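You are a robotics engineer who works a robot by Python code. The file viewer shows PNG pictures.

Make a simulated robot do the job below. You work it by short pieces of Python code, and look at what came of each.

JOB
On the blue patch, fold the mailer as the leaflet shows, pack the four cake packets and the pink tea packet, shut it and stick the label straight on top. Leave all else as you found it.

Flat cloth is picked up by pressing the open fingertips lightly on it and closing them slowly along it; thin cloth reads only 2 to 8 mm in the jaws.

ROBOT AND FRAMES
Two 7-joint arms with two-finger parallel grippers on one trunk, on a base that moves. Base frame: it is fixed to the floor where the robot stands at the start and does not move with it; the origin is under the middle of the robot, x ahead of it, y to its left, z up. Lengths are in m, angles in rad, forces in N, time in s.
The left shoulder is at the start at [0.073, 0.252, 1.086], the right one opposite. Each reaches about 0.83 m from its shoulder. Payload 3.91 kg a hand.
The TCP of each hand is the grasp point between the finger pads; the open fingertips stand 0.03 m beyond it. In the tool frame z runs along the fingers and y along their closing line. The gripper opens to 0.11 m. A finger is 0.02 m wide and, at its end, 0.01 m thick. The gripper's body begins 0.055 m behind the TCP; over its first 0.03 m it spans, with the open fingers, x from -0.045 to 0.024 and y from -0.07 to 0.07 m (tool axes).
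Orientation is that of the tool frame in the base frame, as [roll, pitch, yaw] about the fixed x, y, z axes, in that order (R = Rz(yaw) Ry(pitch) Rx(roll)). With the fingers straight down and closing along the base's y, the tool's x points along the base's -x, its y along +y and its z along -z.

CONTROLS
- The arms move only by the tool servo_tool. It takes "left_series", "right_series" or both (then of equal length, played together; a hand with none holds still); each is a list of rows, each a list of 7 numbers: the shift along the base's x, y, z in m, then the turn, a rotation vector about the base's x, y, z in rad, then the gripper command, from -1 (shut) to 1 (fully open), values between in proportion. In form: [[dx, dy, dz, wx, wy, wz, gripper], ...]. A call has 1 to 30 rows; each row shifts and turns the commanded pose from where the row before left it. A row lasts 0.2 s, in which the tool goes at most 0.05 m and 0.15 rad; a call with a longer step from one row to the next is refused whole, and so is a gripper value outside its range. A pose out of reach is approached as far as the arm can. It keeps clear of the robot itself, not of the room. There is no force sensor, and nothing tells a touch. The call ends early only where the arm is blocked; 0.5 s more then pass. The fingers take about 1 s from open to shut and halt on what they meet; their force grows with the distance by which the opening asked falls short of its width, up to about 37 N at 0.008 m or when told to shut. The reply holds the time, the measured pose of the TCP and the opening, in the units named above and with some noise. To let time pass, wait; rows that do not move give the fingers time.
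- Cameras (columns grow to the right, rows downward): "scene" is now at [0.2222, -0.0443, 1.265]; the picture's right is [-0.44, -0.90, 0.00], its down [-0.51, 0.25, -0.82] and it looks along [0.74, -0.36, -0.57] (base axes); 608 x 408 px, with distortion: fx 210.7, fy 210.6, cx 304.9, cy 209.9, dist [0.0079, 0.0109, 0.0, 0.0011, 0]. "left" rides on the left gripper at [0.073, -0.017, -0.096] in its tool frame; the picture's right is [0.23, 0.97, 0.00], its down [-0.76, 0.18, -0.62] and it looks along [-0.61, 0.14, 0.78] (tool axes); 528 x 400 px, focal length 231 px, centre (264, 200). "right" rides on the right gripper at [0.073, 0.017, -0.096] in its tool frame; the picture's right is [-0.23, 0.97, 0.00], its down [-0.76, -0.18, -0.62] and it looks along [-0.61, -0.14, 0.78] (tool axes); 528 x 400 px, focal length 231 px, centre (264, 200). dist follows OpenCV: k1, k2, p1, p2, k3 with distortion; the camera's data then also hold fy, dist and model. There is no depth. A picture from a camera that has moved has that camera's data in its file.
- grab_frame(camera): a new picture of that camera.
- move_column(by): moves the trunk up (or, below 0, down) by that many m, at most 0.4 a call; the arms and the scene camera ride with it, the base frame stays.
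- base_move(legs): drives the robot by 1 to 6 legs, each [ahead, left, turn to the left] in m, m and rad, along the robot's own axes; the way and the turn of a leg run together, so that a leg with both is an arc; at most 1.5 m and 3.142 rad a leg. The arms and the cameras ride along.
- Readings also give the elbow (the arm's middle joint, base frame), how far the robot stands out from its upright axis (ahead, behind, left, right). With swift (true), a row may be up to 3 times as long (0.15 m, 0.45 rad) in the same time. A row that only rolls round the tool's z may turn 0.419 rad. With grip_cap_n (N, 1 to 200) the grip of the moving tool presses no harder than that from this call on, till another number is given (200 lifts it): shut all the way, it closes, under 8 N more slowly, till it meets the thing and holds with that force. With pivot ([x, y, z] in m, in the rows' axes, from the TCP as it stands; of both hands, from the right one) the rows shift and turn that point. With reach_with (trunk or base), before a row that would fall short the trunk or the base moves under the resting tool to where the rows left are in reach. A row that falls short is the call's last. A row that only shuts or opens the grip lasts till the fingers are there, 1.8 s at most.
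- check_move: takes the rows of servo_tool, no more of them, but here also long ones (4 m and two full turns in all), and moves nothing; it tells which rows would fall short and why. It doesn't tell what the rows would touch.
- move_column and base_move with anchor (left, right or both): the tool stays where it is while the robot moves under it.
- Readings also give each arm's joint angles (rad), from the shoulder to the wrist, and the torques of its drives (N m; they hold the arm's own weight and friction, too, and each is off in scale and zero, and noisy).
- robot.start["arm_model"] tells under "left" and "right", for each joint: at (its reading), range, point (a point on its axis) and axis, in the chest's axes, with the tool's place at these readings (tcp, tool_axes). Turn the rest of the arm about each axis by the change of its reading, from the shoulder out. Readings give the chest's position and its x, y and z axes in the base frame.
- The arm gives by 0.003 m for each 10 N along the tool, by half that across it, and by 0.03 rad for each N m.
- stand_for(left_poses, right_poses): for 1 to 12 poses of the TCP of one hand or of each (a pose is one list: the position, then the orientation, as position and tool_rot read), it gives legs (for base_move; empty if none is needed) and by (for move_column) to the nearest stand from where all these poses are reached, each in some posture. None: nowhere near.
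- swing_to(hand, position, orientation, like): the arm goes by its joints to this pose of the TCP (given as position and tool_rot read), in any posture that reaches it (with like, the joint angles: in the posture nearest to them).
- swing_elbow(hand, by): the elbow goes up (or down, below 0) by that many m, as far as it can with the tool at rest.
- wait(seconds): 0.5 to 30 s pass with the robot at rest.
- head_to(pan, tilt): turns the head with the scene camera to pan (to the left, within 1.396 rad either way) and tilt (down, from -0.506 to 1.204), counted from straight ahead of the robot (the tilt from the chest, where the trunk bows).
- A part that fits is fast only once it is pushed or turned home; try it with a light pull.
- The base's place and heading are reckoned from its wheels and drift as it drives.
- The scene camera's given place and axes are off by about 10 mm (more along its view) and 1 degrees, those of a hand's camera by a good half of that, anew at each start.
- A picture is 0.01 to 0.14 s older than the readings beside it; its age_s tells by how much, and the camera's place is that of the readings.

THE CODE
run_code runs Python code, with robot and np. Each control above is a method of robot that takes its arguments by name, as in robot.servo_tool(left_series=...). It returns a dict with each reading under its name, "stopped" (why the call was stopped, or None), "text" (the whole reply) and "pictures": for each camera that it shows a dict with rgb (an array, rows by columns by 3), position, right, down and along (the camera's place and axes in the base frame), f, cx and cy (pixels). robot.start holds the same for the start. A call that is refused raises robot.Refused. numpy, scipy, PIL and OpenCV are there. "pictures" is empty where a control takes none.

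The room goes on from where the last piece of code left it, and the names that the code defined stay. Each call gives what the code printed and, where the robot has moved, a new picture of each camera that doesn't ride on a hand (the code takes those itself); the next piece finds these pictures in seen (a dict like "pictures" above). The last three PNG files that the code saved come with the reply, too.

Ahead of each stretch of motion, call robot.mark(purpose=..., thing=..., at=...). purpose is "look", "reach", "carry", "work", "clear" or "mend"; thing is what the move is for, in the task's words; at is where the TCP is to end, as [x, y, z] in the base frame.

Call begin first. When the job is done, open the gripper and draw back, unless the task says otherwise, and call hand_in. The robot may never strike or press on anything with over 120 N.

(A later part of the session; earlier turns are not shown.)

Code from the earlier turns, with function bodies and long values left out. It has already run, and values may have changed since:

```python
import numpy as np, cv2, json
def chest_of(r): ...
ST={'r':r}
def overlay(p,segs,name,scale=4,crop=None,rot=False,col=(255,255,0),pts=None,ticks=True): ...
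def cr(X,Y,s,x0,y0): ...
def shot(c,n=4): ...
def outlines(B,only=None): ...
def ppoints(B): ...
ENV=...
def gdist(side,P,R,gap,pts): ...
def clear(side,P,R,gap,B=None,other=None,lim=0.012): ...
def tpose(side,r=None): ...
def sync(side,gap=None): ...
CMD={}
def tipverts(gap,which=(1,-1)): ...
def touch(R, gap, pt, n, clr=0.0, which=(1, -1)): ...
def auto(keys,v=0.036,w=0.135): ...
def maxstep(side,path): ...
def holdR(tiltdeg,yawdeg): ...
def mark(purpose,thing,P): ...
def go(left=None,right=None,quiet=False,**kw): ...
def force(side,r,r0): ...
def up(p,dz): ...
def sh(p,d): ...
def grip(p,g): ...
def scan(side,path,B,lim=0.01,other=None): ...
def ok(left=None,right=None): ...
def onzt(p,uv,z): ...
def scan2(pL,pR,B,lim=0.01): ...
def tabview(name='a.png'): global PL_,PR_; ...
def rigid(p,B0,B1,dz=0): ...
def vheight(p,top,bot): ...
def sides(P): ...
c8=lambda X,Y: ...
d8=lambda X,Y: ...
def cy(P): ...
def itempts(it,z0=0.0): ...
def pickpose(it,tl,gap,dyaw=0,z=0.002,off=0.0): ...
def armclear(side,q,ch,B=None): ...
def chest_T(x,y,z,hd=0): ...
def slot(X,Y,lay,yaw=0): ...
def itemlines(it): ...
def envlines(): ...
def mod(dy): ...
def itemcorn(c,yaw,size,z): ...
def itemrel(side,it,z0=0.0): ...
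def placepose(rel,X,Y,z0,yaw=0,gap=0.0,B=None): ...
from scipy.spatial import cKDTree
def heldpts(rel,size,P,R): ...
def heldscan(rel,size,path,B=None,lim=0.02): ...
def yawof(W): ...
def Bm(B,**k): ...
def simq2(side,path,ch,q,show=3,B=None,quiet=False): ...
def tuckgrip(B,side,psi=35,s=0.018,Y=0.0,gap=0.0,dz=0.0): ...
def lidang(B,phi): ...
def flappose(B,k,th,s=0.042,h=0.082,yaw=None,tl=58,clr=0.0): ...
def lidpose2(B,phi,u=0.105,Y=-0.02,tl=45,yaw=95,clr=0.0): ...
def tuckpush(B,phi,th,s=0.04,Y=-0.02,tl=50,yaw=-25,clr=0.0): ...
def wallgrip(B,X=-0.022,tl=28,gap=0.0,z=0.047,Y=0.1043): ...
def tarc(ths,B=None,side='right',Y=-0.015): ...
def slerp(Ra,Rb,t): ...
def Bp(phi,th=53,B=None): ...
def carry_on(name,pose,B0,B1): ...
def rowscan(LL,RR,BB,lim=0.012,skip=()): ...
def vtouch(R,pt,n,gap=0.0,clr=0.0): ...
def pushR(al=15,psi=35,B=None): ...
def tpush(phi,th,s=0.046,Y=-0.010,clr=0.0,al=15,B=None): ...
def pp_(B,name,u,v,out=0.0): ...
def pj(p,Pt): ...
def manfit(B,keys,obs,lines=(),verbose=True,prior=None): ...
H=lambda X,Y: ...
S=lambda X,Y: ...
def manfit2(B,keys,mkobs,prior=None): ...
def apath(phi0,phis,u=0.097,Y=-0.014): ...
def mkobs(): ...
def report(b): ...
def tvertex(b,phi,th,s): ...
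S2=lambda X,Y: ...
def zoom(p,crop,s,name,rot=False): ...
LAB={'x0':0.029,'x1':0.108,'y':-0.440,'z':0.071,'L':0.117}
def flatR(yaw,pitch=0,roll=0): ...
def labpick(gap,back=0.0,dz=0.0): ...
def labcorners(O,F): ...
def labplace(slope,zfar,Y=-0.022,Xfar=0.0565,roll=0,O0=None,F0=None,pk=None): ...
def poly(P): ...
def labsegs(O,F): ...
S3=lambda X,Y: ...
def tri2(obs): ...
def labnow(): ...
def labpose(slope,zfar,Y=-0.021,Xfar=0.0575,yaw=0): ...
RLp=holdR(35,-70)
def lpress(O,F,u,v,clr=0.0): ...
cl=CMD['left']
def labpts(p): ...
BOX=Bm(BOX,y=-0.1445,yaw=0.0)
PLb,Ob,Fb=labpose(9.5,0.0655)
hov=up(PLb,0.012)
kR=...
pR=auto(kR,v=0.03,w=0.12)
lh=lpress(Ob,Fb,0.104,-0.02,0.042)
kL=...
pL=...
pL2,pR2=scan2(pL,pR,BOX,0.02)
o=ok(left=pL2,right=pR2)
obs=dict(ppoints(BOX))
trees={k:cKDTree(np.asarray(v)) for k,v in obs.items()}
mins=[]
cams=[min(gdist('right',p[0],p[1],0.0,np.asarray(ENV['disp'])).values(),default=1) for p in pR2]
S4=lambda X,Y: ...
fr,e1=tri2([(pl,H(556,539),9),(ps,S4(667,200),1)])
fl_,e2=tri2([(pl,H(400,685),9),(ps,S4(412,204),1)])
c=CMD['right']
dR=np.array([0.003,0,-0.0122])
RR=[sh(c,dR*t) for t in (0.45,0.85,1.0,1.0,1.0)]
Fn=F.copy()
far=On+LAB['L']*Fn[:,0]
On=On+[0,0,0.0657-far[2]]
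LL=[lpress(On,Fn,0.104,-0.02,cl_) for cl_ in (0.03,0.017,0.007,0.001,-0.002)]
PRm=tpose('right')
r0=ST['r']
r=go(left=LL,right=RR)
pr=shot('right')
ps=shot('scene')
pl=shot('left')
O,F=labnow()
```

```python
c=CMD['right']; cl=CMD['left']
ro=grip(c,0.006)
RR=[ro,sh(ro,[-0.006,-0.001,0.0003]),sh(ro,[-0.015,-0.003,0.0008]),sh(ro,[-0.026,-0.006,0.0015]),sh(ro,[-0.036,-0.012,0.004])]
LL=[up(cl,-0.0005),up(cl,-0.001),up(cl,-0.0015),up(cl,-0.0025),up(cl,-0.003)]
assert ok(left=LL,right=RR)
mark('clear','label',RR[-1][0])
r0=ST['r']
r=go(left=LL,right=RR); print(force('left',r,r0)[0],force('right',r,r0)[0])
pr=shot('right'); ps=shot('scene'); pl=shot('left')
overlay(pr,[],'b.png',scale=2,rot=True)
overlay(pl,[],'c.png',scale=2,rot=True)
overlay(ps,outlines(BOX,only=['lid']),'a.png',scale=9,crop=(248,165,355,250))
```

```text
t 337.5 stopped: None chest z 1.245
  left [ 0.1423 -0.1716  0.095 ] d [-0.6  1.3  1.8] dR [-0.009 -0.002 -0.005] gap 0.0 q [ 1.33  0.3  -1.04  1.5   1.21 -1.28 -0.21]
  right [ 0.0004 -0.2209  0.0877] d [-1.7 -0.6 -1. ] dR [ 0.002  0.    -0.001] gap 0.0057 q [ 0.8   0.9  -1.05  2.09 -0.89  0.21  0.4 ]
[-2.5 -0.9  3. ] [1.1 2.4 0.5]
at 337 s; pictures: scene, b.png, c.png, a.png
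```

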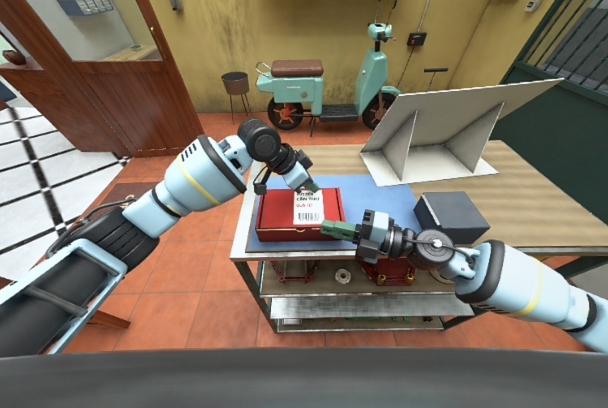

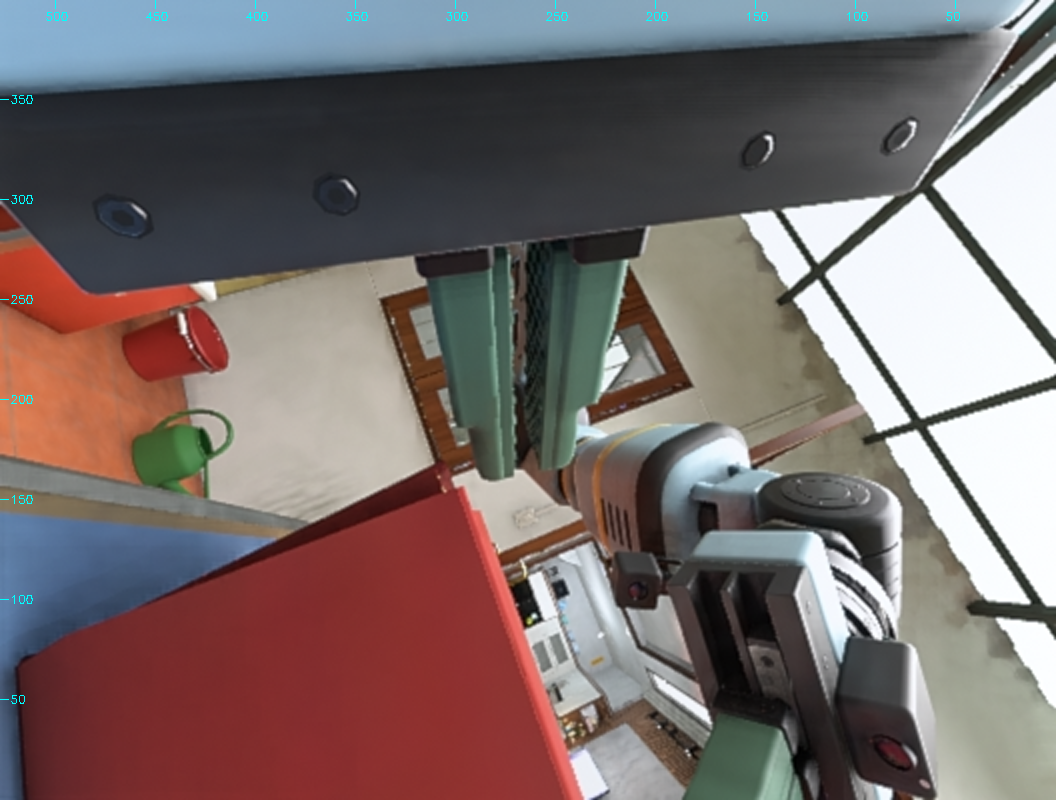

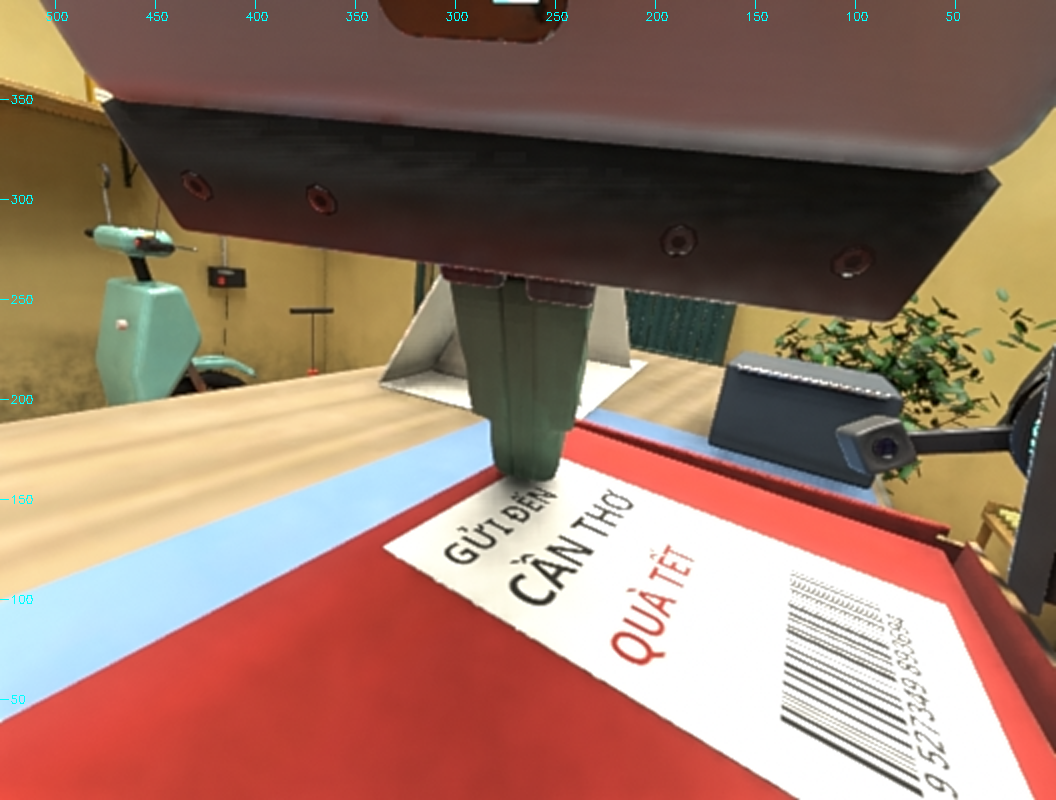

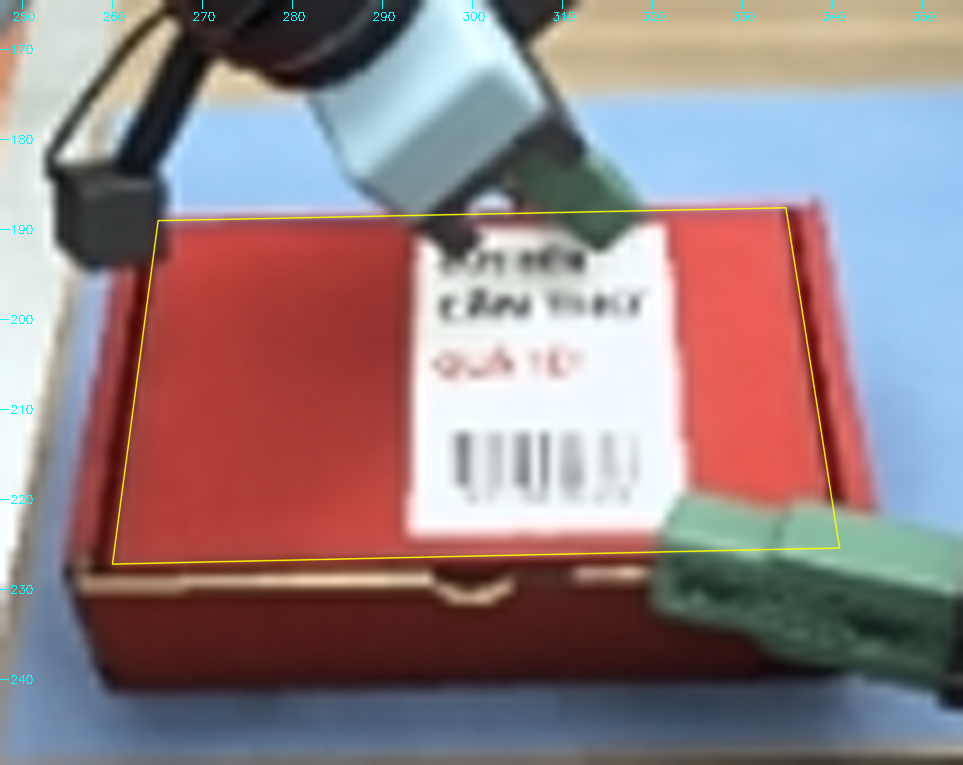

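```python
cl=CMD['left']; c=CMD['right']; PLm,RLm=tpose('left')
V=PLm+np.asarray(tipverts(0.0,(1,-1)))@RLm.T; v0=V[np.argmin(V[:,2])]; print('contact',np.round(v0,4))
z0=cl[0][2]+0.003   # commanded height of a light touch at the far end
def lp(x,y,dz): 
    return (np.array([cl[0][0]+x-v0[0],cl[0][1]+y-v0[1],z0+dz]),cl[1],0.0)
yc=-0.1655
LL=[lp(v0[0],v0[1],-0.008),lp(v0[0],v0[1],-0.008),lp(v0[0],v0[1],-0.008),lp(v0[0],v0[1],0.002),lp(0.122,yc-0.01,0.009),lp(0.096,yc,0.004),lp(0.094,yc,-0.004),lp(0.094,yc,-0.010),lp(0.094,yc,-0.010),lp(0.094,yc,-0.010)]
rest=(np.array([-0.055,-0.30,0.15]),slerp(c[1],flatR(55,-15),1.0),0.08)
RR=auto([c,(np.array([-0.03,-0.25,0.115]),slerp(c[1],rest[1],0.5),0.03),rest],v=0.014,w=0.05)
print(len(RR),len(LL))
L2,R2=scan2(LL,RR,BOX,0.012)
o=ok(left=L2,right=R2); print(o)
Q,E_=simq2('right',RR,chest_of(ST['r']),ST['r']['right_joint angles'],3,BOX)
```

```text
contact [ 0.1523 -0.1787  0.0649]
9 10
(np.float64(0.031), np.float64(0.0), 10) (np.float64(0.014), np.float64(0.044), 10)
0 L tip/back:-0.1 tip/lid:-3.2 R 
1 L tip/back:-0.1 tip/lid:-3.2 R 
2 L tip/back:-0.1 tip/lid:-3.2 R 
3 L tip/back:4.5 tip/lid:3.9 R 
4 L tip/lid:11.8 R 
5 L tip/lid:7.6 R 
6 L tip/lid:-0.1 R 
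7 L tip/lid:-3.5 R 
8 L tip/lid:-3.5 R 
9 L tip/lid:-3.5 R 
right hand would fall short: row 9 (row 9: joint 4 at its end (1 is at the shoulder); short by 0.015 m and 0.035 rad; the last pose is in reach with the trunk moved by -0.45 m; with reach_with the robot looks for a place from which the rows are in reach)
False
0 [ 0.91  0.97 -1.18  2.16 -0.92  0.11  0.47] err 0.0 0.0 elb [-0.24 -0.66  0.14] wr [-0.08 -0.4   0.11] {}
3 [ 1.35  1.13 -1.66  2.34 -0.74 -0.17  0.37] err 0.0 0.0 elb [-0.23 -0.69  0.22] wr [-0.12 -0.42  0.15] {}
6 [ 1.63  1.25 -1.91  2.48 -0.5  -0.26  0.18] err 0.0 0.0 elb [-0.25 -0.71  0.27] wr [-0.14 -0.44  0.18] {}
8 [ 1.78  1.33 -2.01  2.51 -0.35 -0.22  0.05] err 6.4 0.028 elb [-0.28 -0.72  0.28] wr [-0.15 -0.45  0.19] {}
at 337 s; pictures: scene
```

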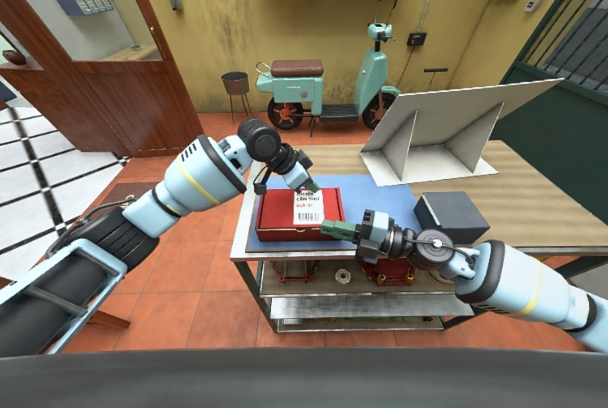

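```python
v0=v0-np.array([0.0066,0.0024,0])   # middle of the fingertip's lower edge
def lp(x,y,dz): 
    return (np.array([cl[0][0]+x-v0[0],cl[0][1]+y-v0[1],z0+dz]),cl[1],0.0)
LL=[lp(v0[0],v0[1],-0.008),lp(v0[0],v0[1],-0.008),lp(v0[0],v0[1],-0.008),lp(v0[0],v0[1],0.002),lp(0.122,yc-0.008,0.009),lp(0.096,yc,0.004),lp(0.094,yc,-0.004),lp(0.094,yc,-0.010),lp(0.094,yc,-0.010),lp(0.094,yc,-0.010)]
rest=(np.array([-0.052,-0.275,0.112]),flatR(68,-4),0.08)
RR=auto([c,(np.array([-0.028,-0.245,0.102]),slerp(c[1],rest[1],0.5),0.03),rest],v=0.014,w=0.05)
L2,R2=scan2(LL,RR,BOX,0.02)
o=ok(left=L2,right=R2); print(o); assert o
mark('work','label: press it on',LL[-1][0])
r0=ST['r']
r=go(left=L2,right=R2); print(force('left',r,r0)[0])
pr=shot('right'); ps=shot('scene'); pl=shot('left')
overlay(pr,[],'b.png',scale=2,rot=True)
overlay(pl,[],'c.png',scale=2,rot=True)
overlay(ps,outlines(BOX,only=['lid']),'a.png',scale=9,crop=(248,165,355,250))
```

```text
(np.float64(0.028), np.float64(0.0), 10) (np.float64(0.014), np.float64(0.027), 10)
0 L tip/back:-0.1 finger/back:17.8 tip/lid:-3.2 finger/lid:17.7 R tip/front:16.7
1 L tip/back:-0.1 finger/back:17.8 tip/lid:-3.2 finger/lid:17.7 R 
2 L tip/back:-0.1 finger/back:17.8 tip/lid:-3.2 finger/lid:17.7 R 
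3 L tip/back:4.5 tip/lid:3.9 R 
4 L tip/lid:11.6 R 
5 L tip/lid:7.3 R 
6 L tip/lid:-0.1 R 
7 L tip/lid:-3.8 finger/lid:17.2 R 
8 L tip/lid:-3.8 finger/lid:17.2 R 
9 L tip/lid:-3.8 finger/lid:17.2 R 
True
t 339.6 stopped: None chest z 1.2451
  left [ 0.0898 -0.1558  0.0931] d [-1.4  1.5  6.9] dR [-0.013 -0.013 -0.002] gap 0.0 q [ 1.27  0.41 -1.05  1.76  1.17 -1.29 -0.06]
  right [-0.0517 -0.2751  0.1133] d [ 0.3 -0.1  1.3] dR [ 0.001  0.004 -0.003] gap 0.0802 q [ 0.56  1.13 -0.84  2.32 -0.86  0.19  0.25]
[ 4.  -0.5  8.4]
at 340 s; pictures: scene, b.png, c.png, a.png
```

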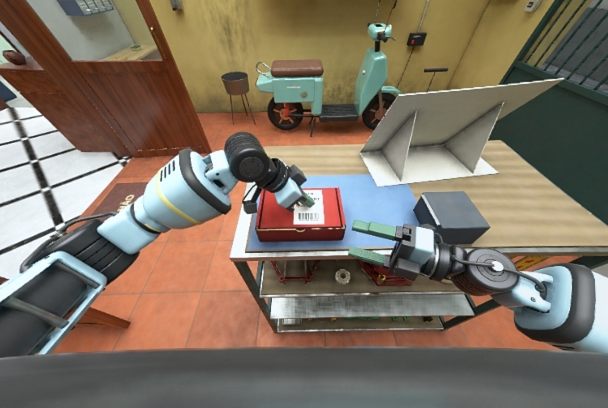

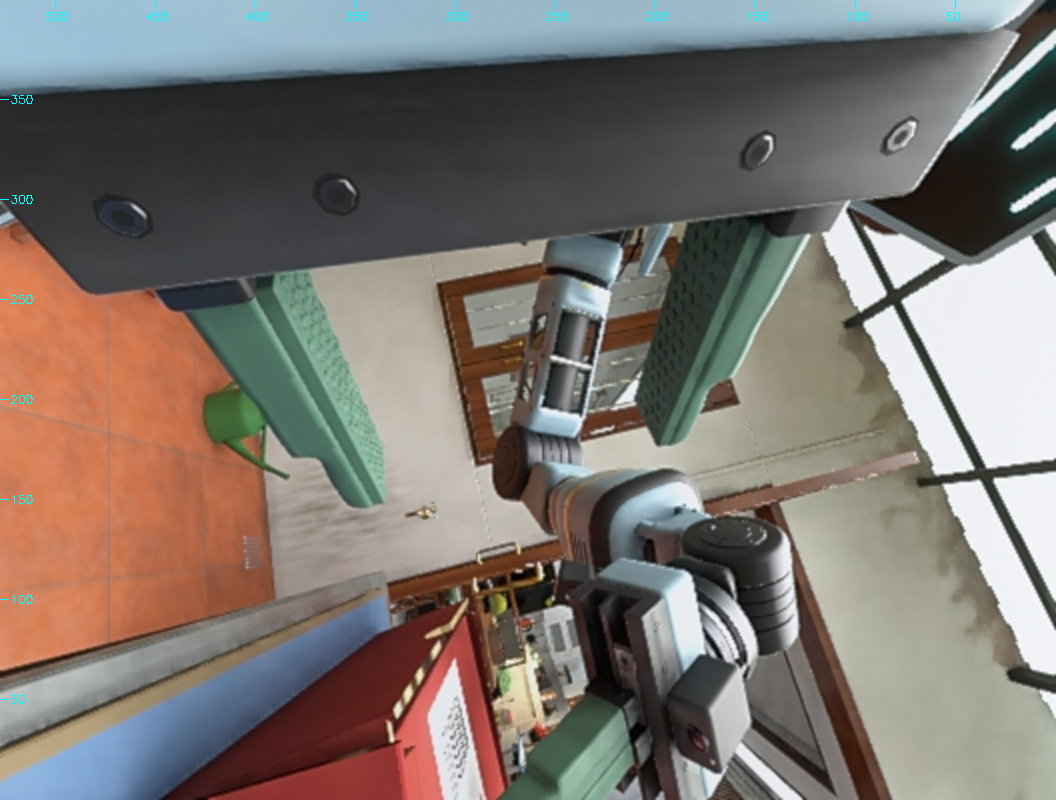

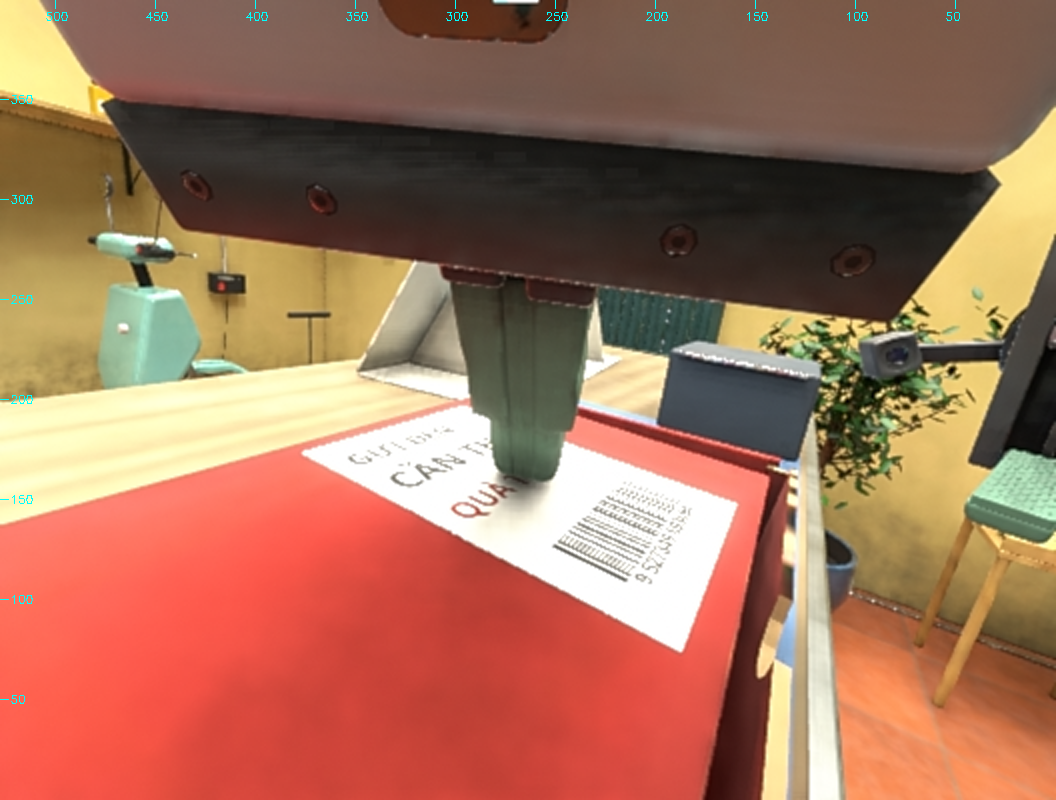

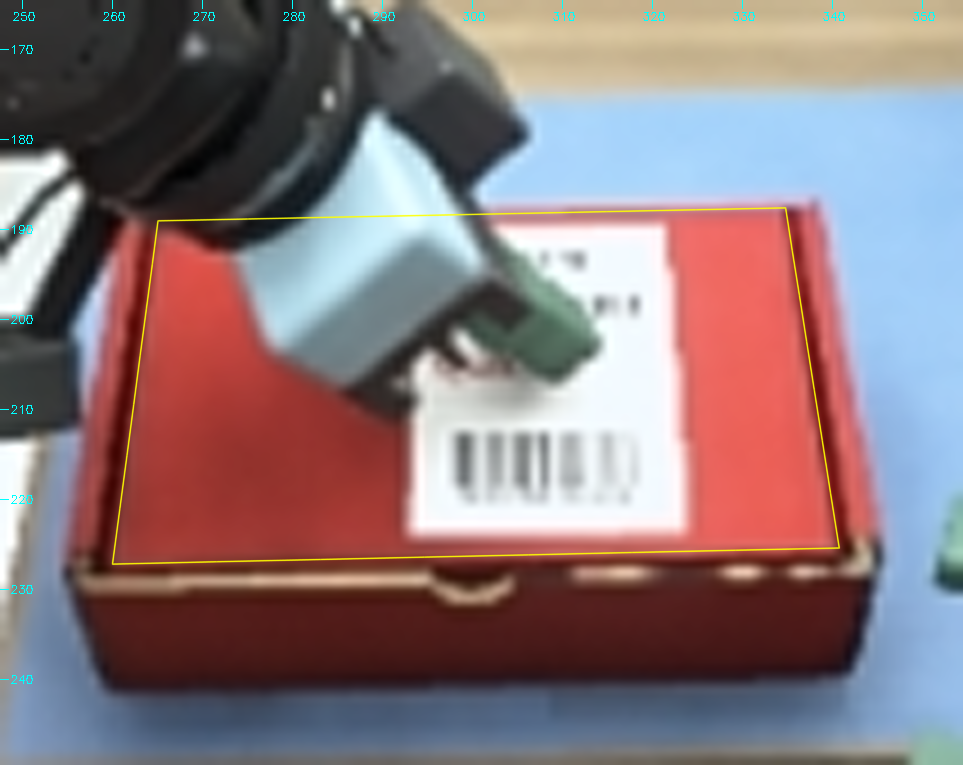

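```python
LL=[lp(0.094,yc,0.001),lp(0.074,yc,0.007),lp(0.051,yc,0.002),lp(0.05,yc,-0.006),lp(0.05,yc,-0.0105),lp(0.05,yc,-0.0105),lp(0.05,yc,-0.0045)]
assert ok(left=LL)
mark('work','label: press it on',LL[-1][0])
r0=ST['r']
r=go(left=LL); print(force('left',r,r0)[0])
plA=shot('left'); psA=shot('scene'); r1=ST['r']
LL=[lp(0.05,yc-d,-0.0045) for d in (0.002,0.004,0.006)]
r=go(left=LL); print(force('left',r,r1)[0])
plB=shot('left'); psB=shot('scene')
overlay(plA,[],'b.png',scale=2,rot=True)
overlay(plB,[],'c.png',scale=2,rot=True)
overlay(psB,outlines(BOX,only=['lid']),'a.png',scale=9,crop=(248,165,355,250))
```

```text
t 341.3 stopped: None chest z 1.2447
  left [ 0.0453 -0.1563  0.0926] d [-1.9  1.1  0.9] dR [-0.008 -0.003 -0.005] gap 0.0 q [ 1.23  0.45 -1.06  1.93  1.13 -1.33  0.06]
[ -2.9  -0.6 -11.1]
t 342.4 stopped: None chest z 1.2452
  left [ 0.0458 -0.1629  0.0921] d [-1.4  0.4  0.4] dR [-0.005 -0.003 -0.002] gap 0.0 q [ 1.24  0.43 -1.07  1.92  1.12 -1.34  0.07]
[-0.   3.3  1. ]
at 342 s; pictures: scene, b.png, c.png, a.png
```

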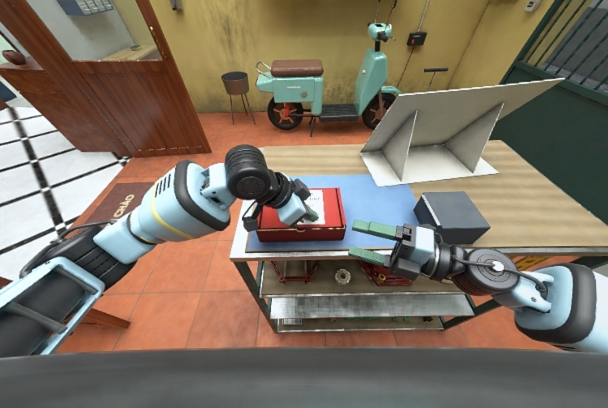

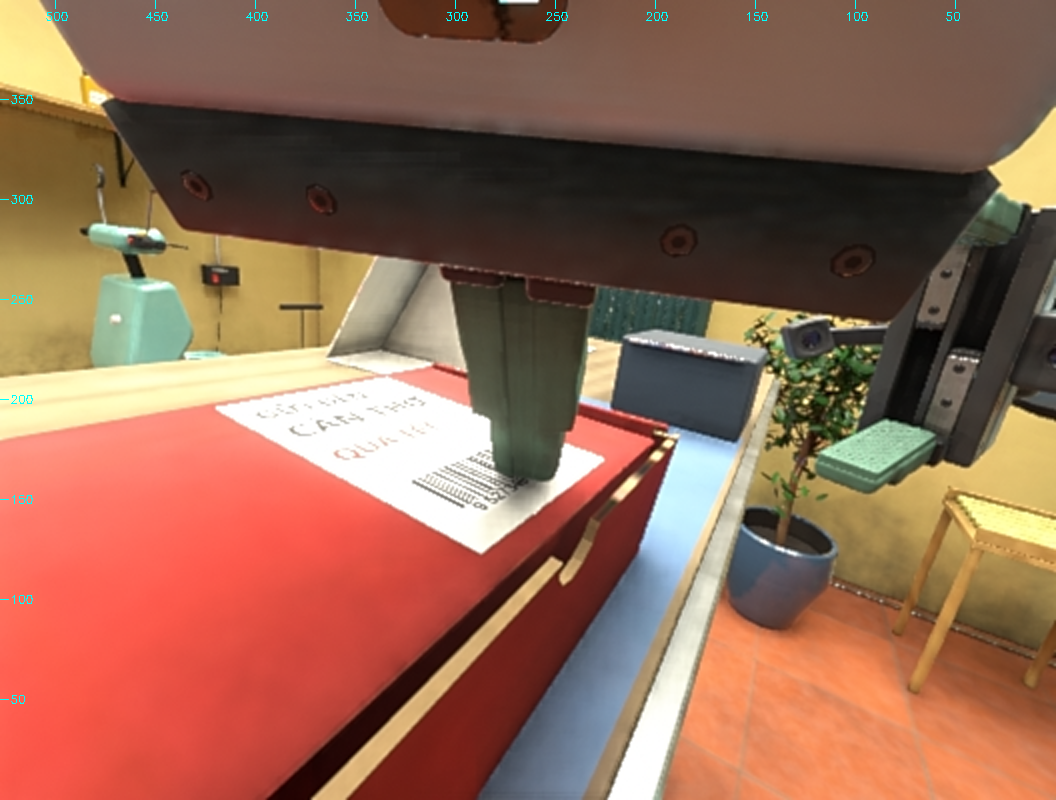

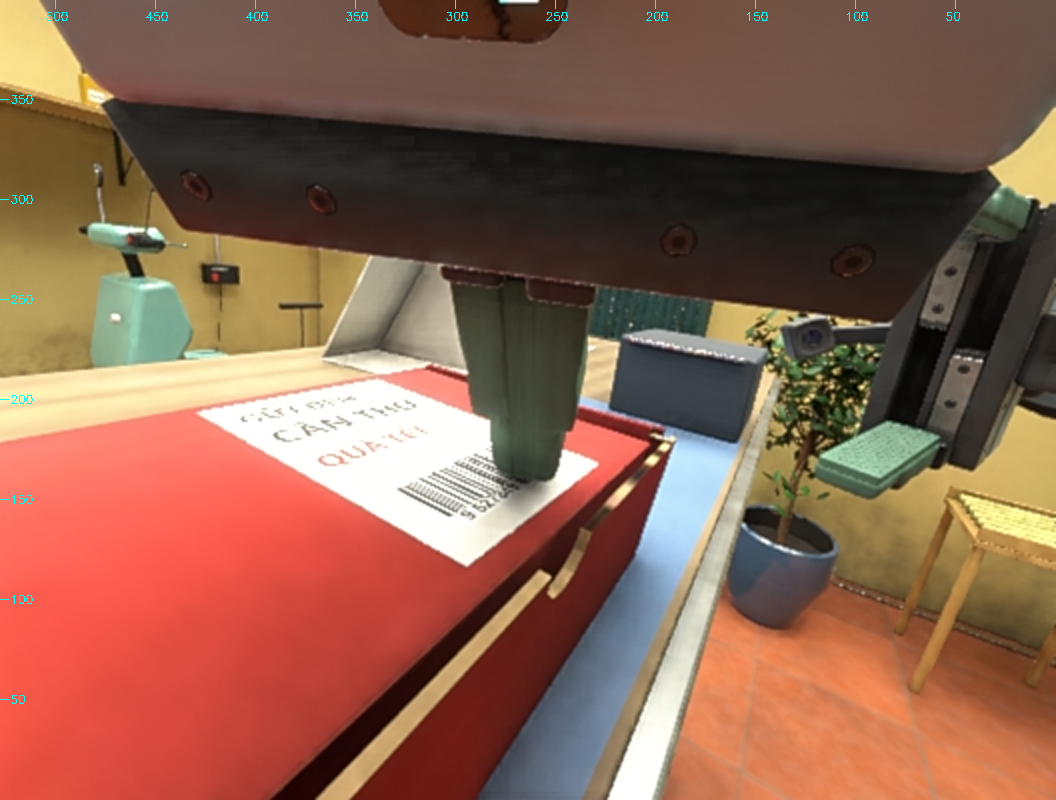

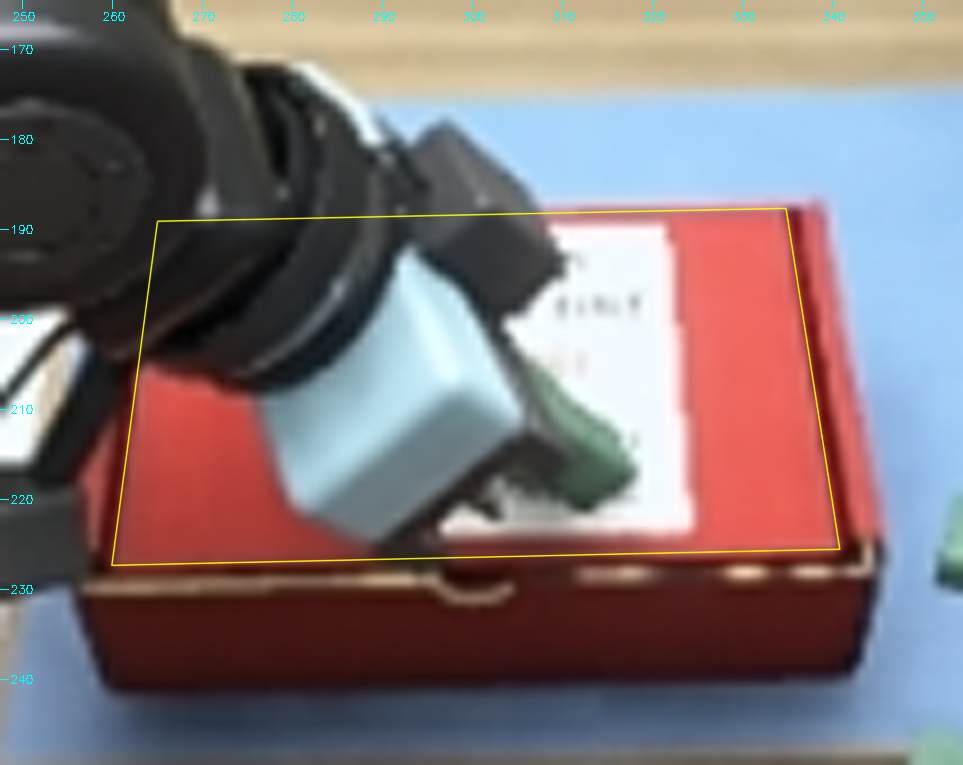

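```python
cl=CMD['left']
restL=(np.array([-0.02,-0.02,0.175]),holdR(32,-52),0.08)
LL=auto([cl,(cl[0]+[-0.002,0.006,0.03],cl[1],0.01),(np.array([0.02,-0.09,0.16]),slerp(cl[1],restL[1],0.5),0.05),restL],v=0.03,w=0.1)
scan('left',LL,BOX,0.012,other=CMD['right']); o=ok(left=LL); print(o); assert o
mark('clear','mailer',restL[0])
r=go(left=LL)
pr=shot('right'); ps=shot('scene'); pl=shot('left')
overlay(pl,[],'c.png',scale=2,rot=True)
overlay(ps,[],'a.png',scale=9,crop=(248,165,355,250))
overlay(ps,envlines()[:4],'b.png',scale=3,crop=(210,70,580,290))
```

```text
left (np.float64(0.031), np.float64(0.053), 8) []
True
t 344.5 stopped: None chest z 1.2449
  left [-0.0204 -0.0214  0.1758] d [-0.4 -1.4  0.8] dR [-0.002 -0.008 -0.003] gap 0.0797 q [ 1.29  0.82 -0.85  2.38  1.29 -1.55  0.47]
at 344 s; pictures: scene, c.png, a.png, b.png
```

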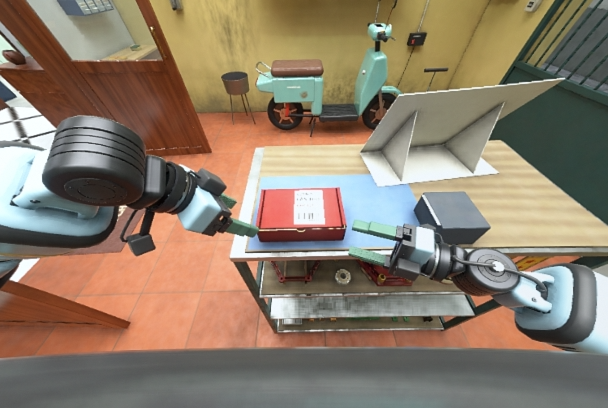

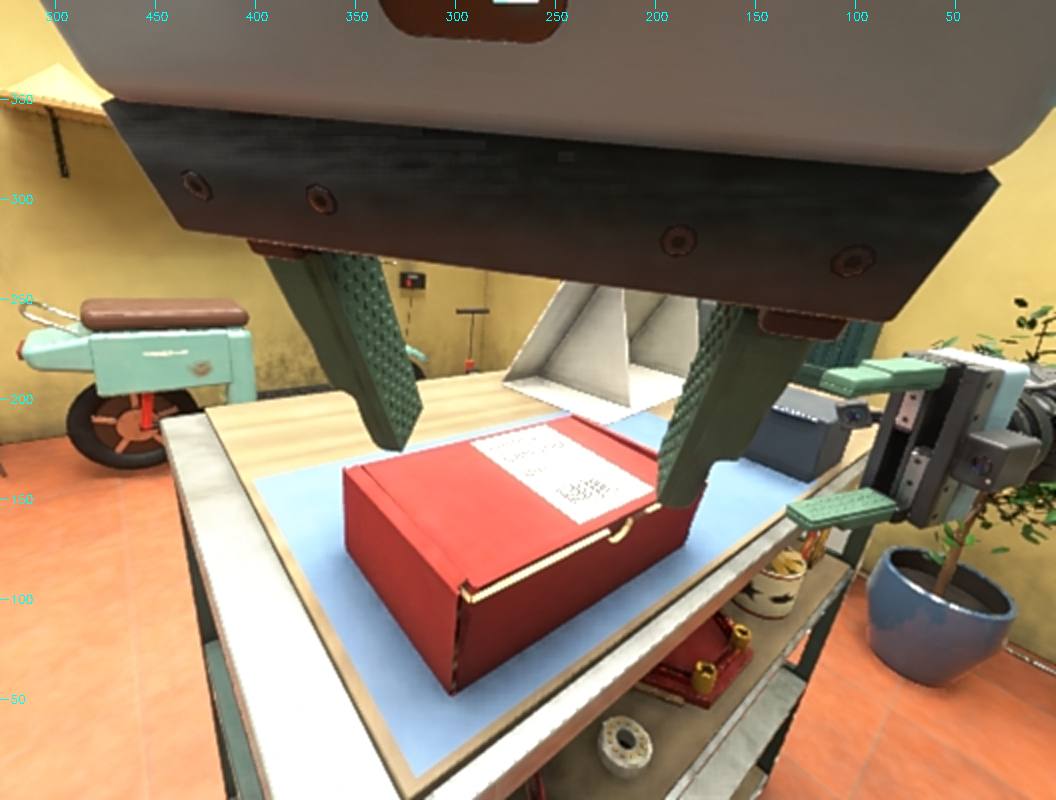

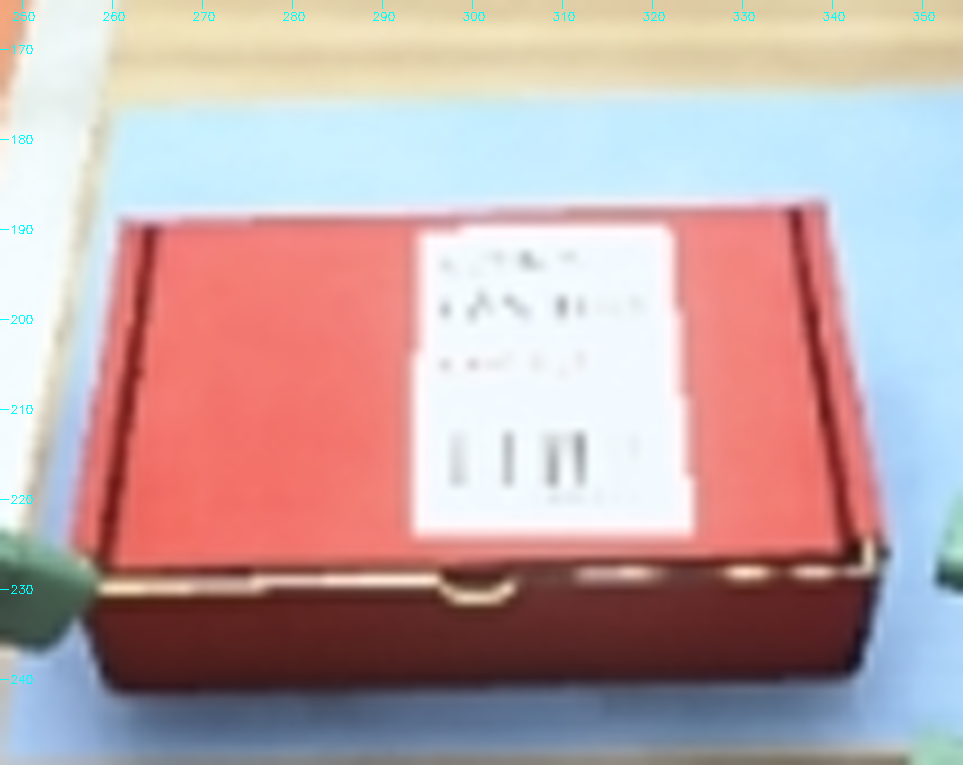

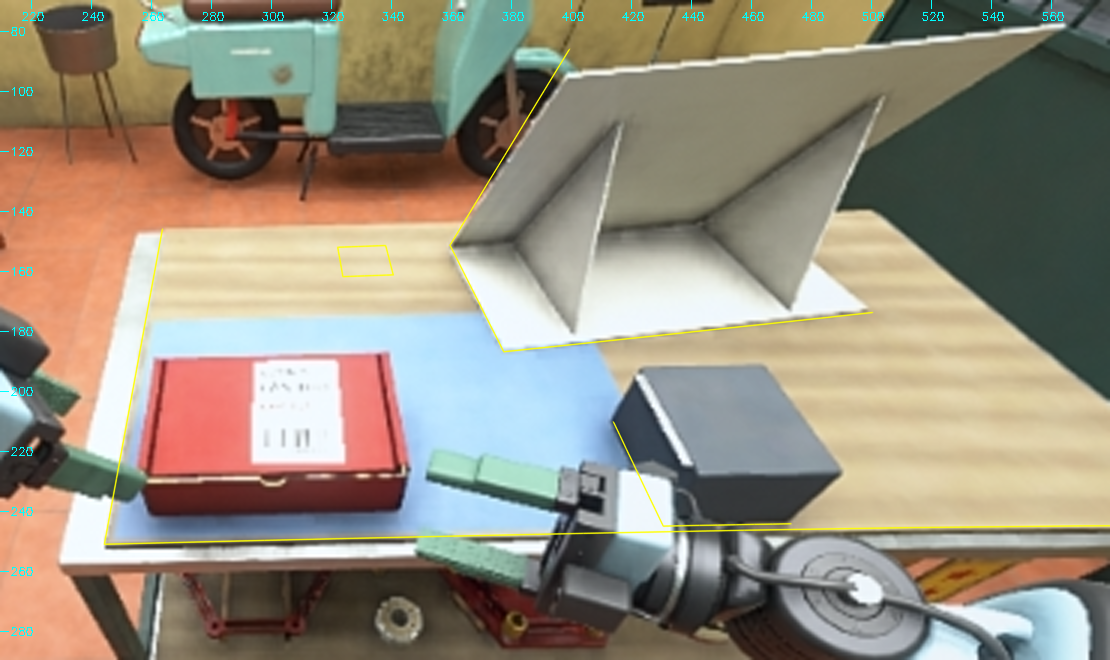

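```python
zoom(pl,(255,35,375,185),7,'b.png',True)
zoom(pr,(230,0,480,130),4,'c.png',True)
# label against the lid, in the left hand camera
zs=lambda x:0.0655-(0.159-x)*0.03
def onlid(p,uv):
    P=onzt(p,uv,0.064)
    for _ in range(3): P=onzt(p,uv,zs(P[0]))
    return P
C=np.array([onlid(plB,H(*v)) for v in [(197,412),(377,379),(597,465),(468,566)]]); print(np.round(C,4),yawof(C))
a,b_=onlid(plB,H(0,439)),onlid(plB,H(428,366)); print('lid back',np.round(a,4),np.round(b_,4),np.degrees(np.arctan2((a-b_)[0],(a-b_)[1]))*-1)
a,b_=onlid(plB,H(275,797)),onlid(plB,H(652,445)); print('lid front',np.round(a,4),np.round(b_,4),np.degrees(np.arctan2((a-b_)[0],(a-b_)[1]))*-1)
print('wall top outer',[np.round(onzt(plB,H(*v),0.064),4) for v in [(365,799),(551,580),(672,441)]])
print('wall top inner',[np.round(onzt(plB,H(*v),0.064),4) for v in [(316,799),(541,570)]])
print('wall bottom',[np.round(onzt(plB,H(*v),0.0),4) for v in [(470,797),(635,557)]])
```

```text
[[ 0.1554 -0.1325  0.0654]
 [ 0.1536 -0.2097  0.0653]
 [ 0.036  -0.2027  0.0618]
 [ 0.0371 -0.1296  0.0618]] (array([-1.4, -3.4, -0.8, -1.4]), np.float64(-1.757050930213918))
lid back [ 0.1629 -0.0884  0.0656] [ 0.158  -0.2504  0.0655] -1.748500158473048
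lid front [ 0.0286 -0.0801  0.0616] [ 0.0265 -0.2396  0.0615] -0.7449020534140905
wall top outer [array([ 0.0185, -0.085 ,  0.064 ]), array([ 0.0192, -0.1346,  0.064 ]), array([ 0.0199, -0.2442,  0.064 ])]
wall top inner [array([ 0.0231, -0.0818,  0.064 ]), array([ 0.0225, -0.1361,  0.064 ])]
wall bottom [array([ 0.0288, -0.1277,  0.    ]), array([ 0.0265, -0.2535,  0.    ])]
at 344 s; pictures: b.png, c.png
```

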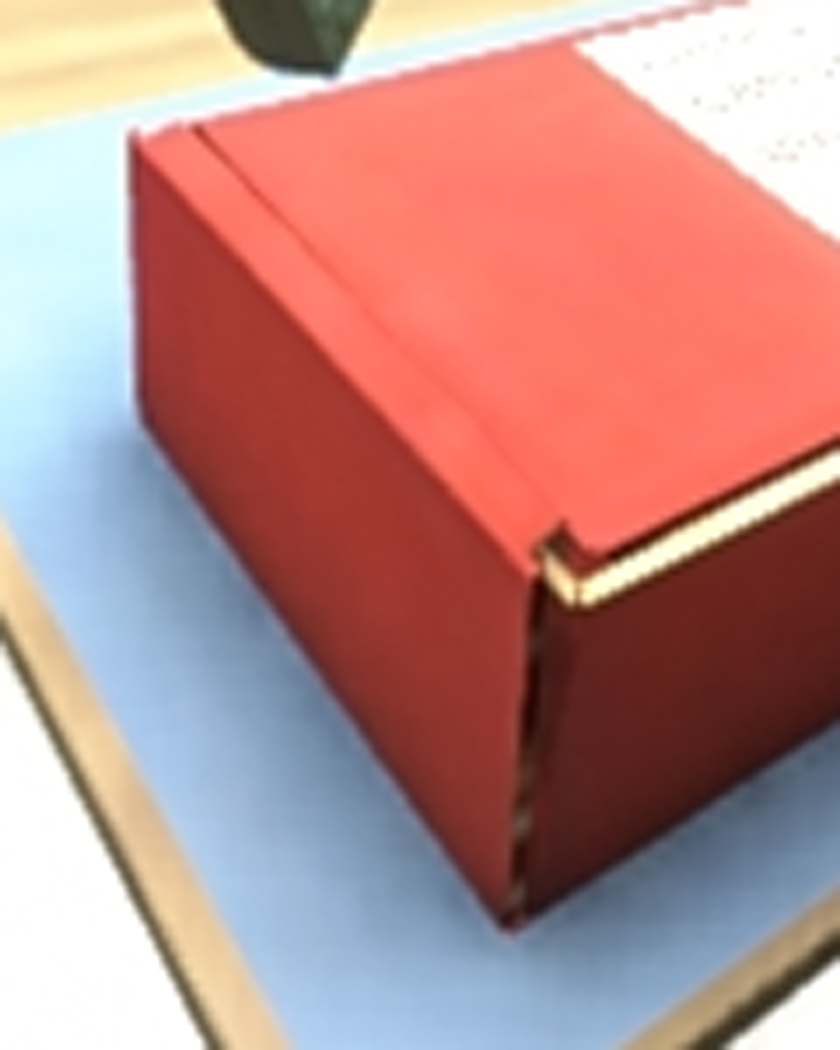

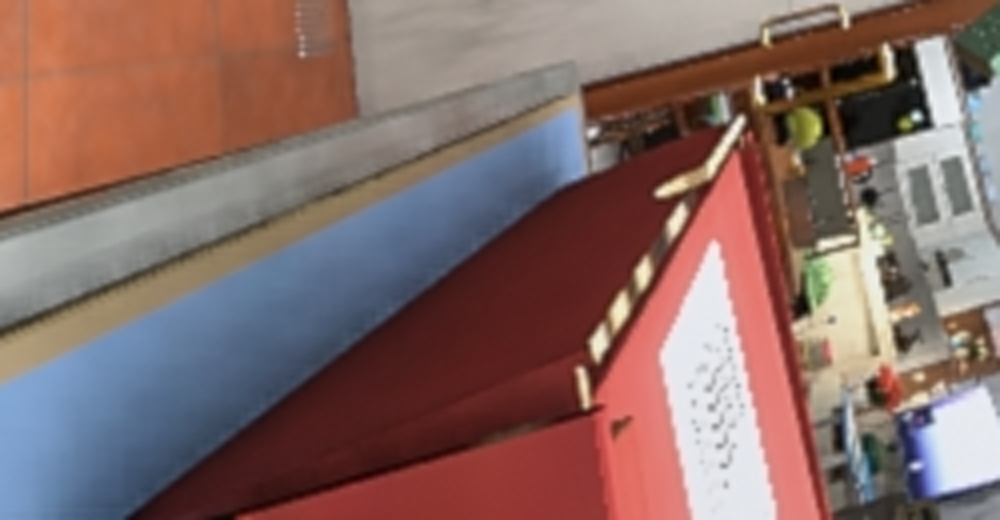

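```python
BOX=Bm(BOX,x=0.0948,y=-0.1458,yaw=0.0,front=82.5,back=92.5); BOX['lid']=lidang(BOX,-1.7)
sync('left',0.08); sync('right',0.08)
cl=CMD['left']; c=CMD['right']
V=np.asarray(tipverts(0.08,(1,-1)))@c[1].T; low=V[V[:,2]<0]; v=low[np.argmax(low[:,0]+0.05*low[:,2])]; print(np.round(v,4))
def rp(x,y=-0.192,z=0.058): return (np.array([x,y,z])-v,c[1],0.08)
RR=[rp(-0.012,-0.225,0.063),rp(0.002,-0.203,0.059),rp(0.012),rp(0.016),rp(0.016),rp(0.021),rp(0.0255),rp(0.029),rp(0.029)]
pt=np.array([0.095,-0.088,zs(0.095)]); PL0=touch(cl[1],0.08,pt,np.array([0,0,1.]))
hl=(PL0,cl[1],0.08); print(np.round(PL0,4))
LL=auto([cl,(np.array([0.045,-0.055,0.145]),cl[1],0.08),up(hl,0.012)],v=0.045)
LL=LL+[up(hl,-0.002),up(hl,-0.006)]
RR=[c]*(len(LL)-5)+RR if len(LL)>5 else RR
L2,R2=scan2(LL,RR,BOX,0.012); print(len(LL),len(RR)); print(ok(left=L2,right=R2))
```

```text
[ 0.0189  0.022  -0.042 ]
[ 0.0854 -0.0759  0.0803]
(np.float64(0.043), np.float64(0.0), 10) (np.float64(0.035), np.float64(0.0), 10)
3 L tip/earBL:11.8 tip/lid:-0.3 tip/dustL:2.9 tip/sideL:11.4 tip/stripL:5.6 tip/innerL:5.7 R tip/front:8.2
4 L tip/earBL:5.8 tip/lid:-4.7 finger/lid:10.0 tip/dustL:-2.3 finger/dustL:10.0 tip/sideL:5.2 finger/sideL:9.2 tip/stripL:-0.1 finger/stripL:9.1 tip/innerL:-0.3 finger/innerL:9.1 R tip/front:4.4
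5 L tip/earBL:4.1 finger/earBL:10.0 tip/lid:-4.7 finger/lid:6.3 finger/tuck:10.5 tip/dustL:-3.4 finger/dustL:6.2 tip/sideL:3.5 finger/sideL:5.2 tip/stripL:-1.6 finger/stripL:5.1 tip/innerL:-1.4 finger/innerL:5.2 R tip/front:4.4
6 L tip/earBL:4.1 finger/earBL:10.0 tip/lid:-4.7 finger/lid:6.3 finger/tuck:10.5 tip/dustL:-3.4 finger/dustL:6.2 tip/sideL:3.5 finger/sideL:5.2 tip/stripL:-1.6 finger/stripL:5.1 tip/innerL:-1.4 finger/innerL:5.2 R tip/front:0.1 finger/front:9.4 tip/lid:9.2 tip/tuck:9.0
7 L tip/earBL:4.1 finger/earBL:10.0 tip/lid:-4.7 finger/lid:6.3 finger/tuck:10.5 tip/dustL:-3.4 finger/dustL:6.2 tip/sideL:3.5 finger/sideL:5.2 tip/stripL:-1.6 finger/stripL:5.1 tip/innerL:-1.4 finger/innerL:5.2 R tip/front:-2.9 finger/front:4.9 tip/lid:5.0 tip/tuck:4.5
8 L tip/earBL:4.1 finger/earBL:10.0 tip/lid:-4.7 finger/lid:6.3 finger/tuck:10.5 tip/dustL:-3.4 finger/dustL:6.2 tip/sideL:3.5 finger/sideL:5.2 tip/stripL:-1.6 finger/stripL:5.1 tip/innerL:-1.4 finger/innerL:5.2 R tip/front:-4.1 finger/front:1.6 tip/lid:2.5 finger/lid:11.5 tip/tuck:1.1 finger/tuck:11.5
9 L tip/earBL:4.1 finger/earBL:10.0 tip/lid:-4.7 finger/lid:6.3 finger/tuck:10.5 tip/dustL:-3.4 finger/dustL:6.2 tip/sideL:3.5 finger/sideL:5.2 tip/stripL:-1.6 finger/stripL:5.1 tip/innerL:-1.4 finger/innerL:5.2 R tip/front:-4.1 finger/front:1.6 tip/lid:2.5 finger/lid:11.5 tip/tuck:1.1 finger/tuck:11.5
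6 10
True
at 344 s; pictures: scene
```

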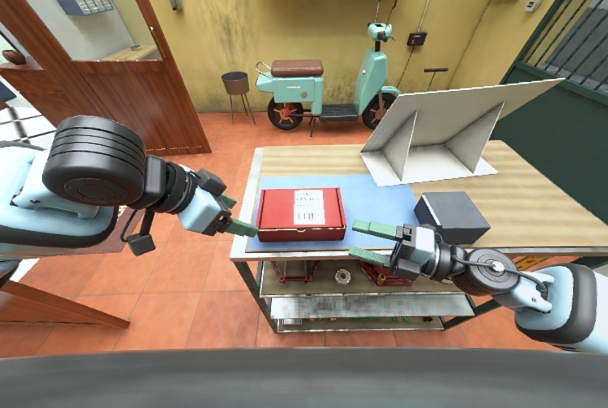

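```python
hl=sh(hl,[0,-0.008,0])
LL=auto([cl,(np.array([0.045,-0.06,0.145]),cl[1],0.08),up(hl,0.012)],v=0.045)+[up(hl,-0.002),up(hl,-0.006)]
L2=LL+[LL[-1]]*(len(RR)-len(LL)); print(len(L2),len(RR),maxstep('left',L2))
assert ok(left=L2,right=RR)
mark('work','mailer: push the front wall upright',RR[-1][0])
r0=ST['r']
r=go(left=L2,right=RR); print(force('left',r,r0)[0],force('right',r,r0)[0])
pr=shot('right'); ps=shot('scene'); pl=shot('left')
overlay(pl,[],'c.png',scale=2,rot=True)
overlay(pr,[],'b.png',scale=2,rot=True)
overlay(ps,outlines(BOX,only=['front']),'a.png',scale=9,crop=(248,165,355,250))
```

```text
10 10 (np.float64(0.044), np.float64(0.0), 10)
t 347.2 stopped: None chest z 1.2439
  left [ 0.087  -0.0799  0.0923] d [ 1.6  4.  18. ] dR [-0.012 -0.036 -0.001] gap 0.0798 q [ 1.22  0.58 -1.01  1.95  1.02 -1.36  0.25]
  right [ 0.0067 -0.2137  0.097 ] d [-3.5  0.3 -3. ] dR [-0.    -0.002  0.002] gap 0.0802 q [ 0.95  0.92 -1.2   2.11 -0.98  0.1   0.4 ]
[ 6.1  3.  30.1] [ -8.  -10.4   0.8]
at 347 s; pictures: scene, c.png, b.png, a.png
```

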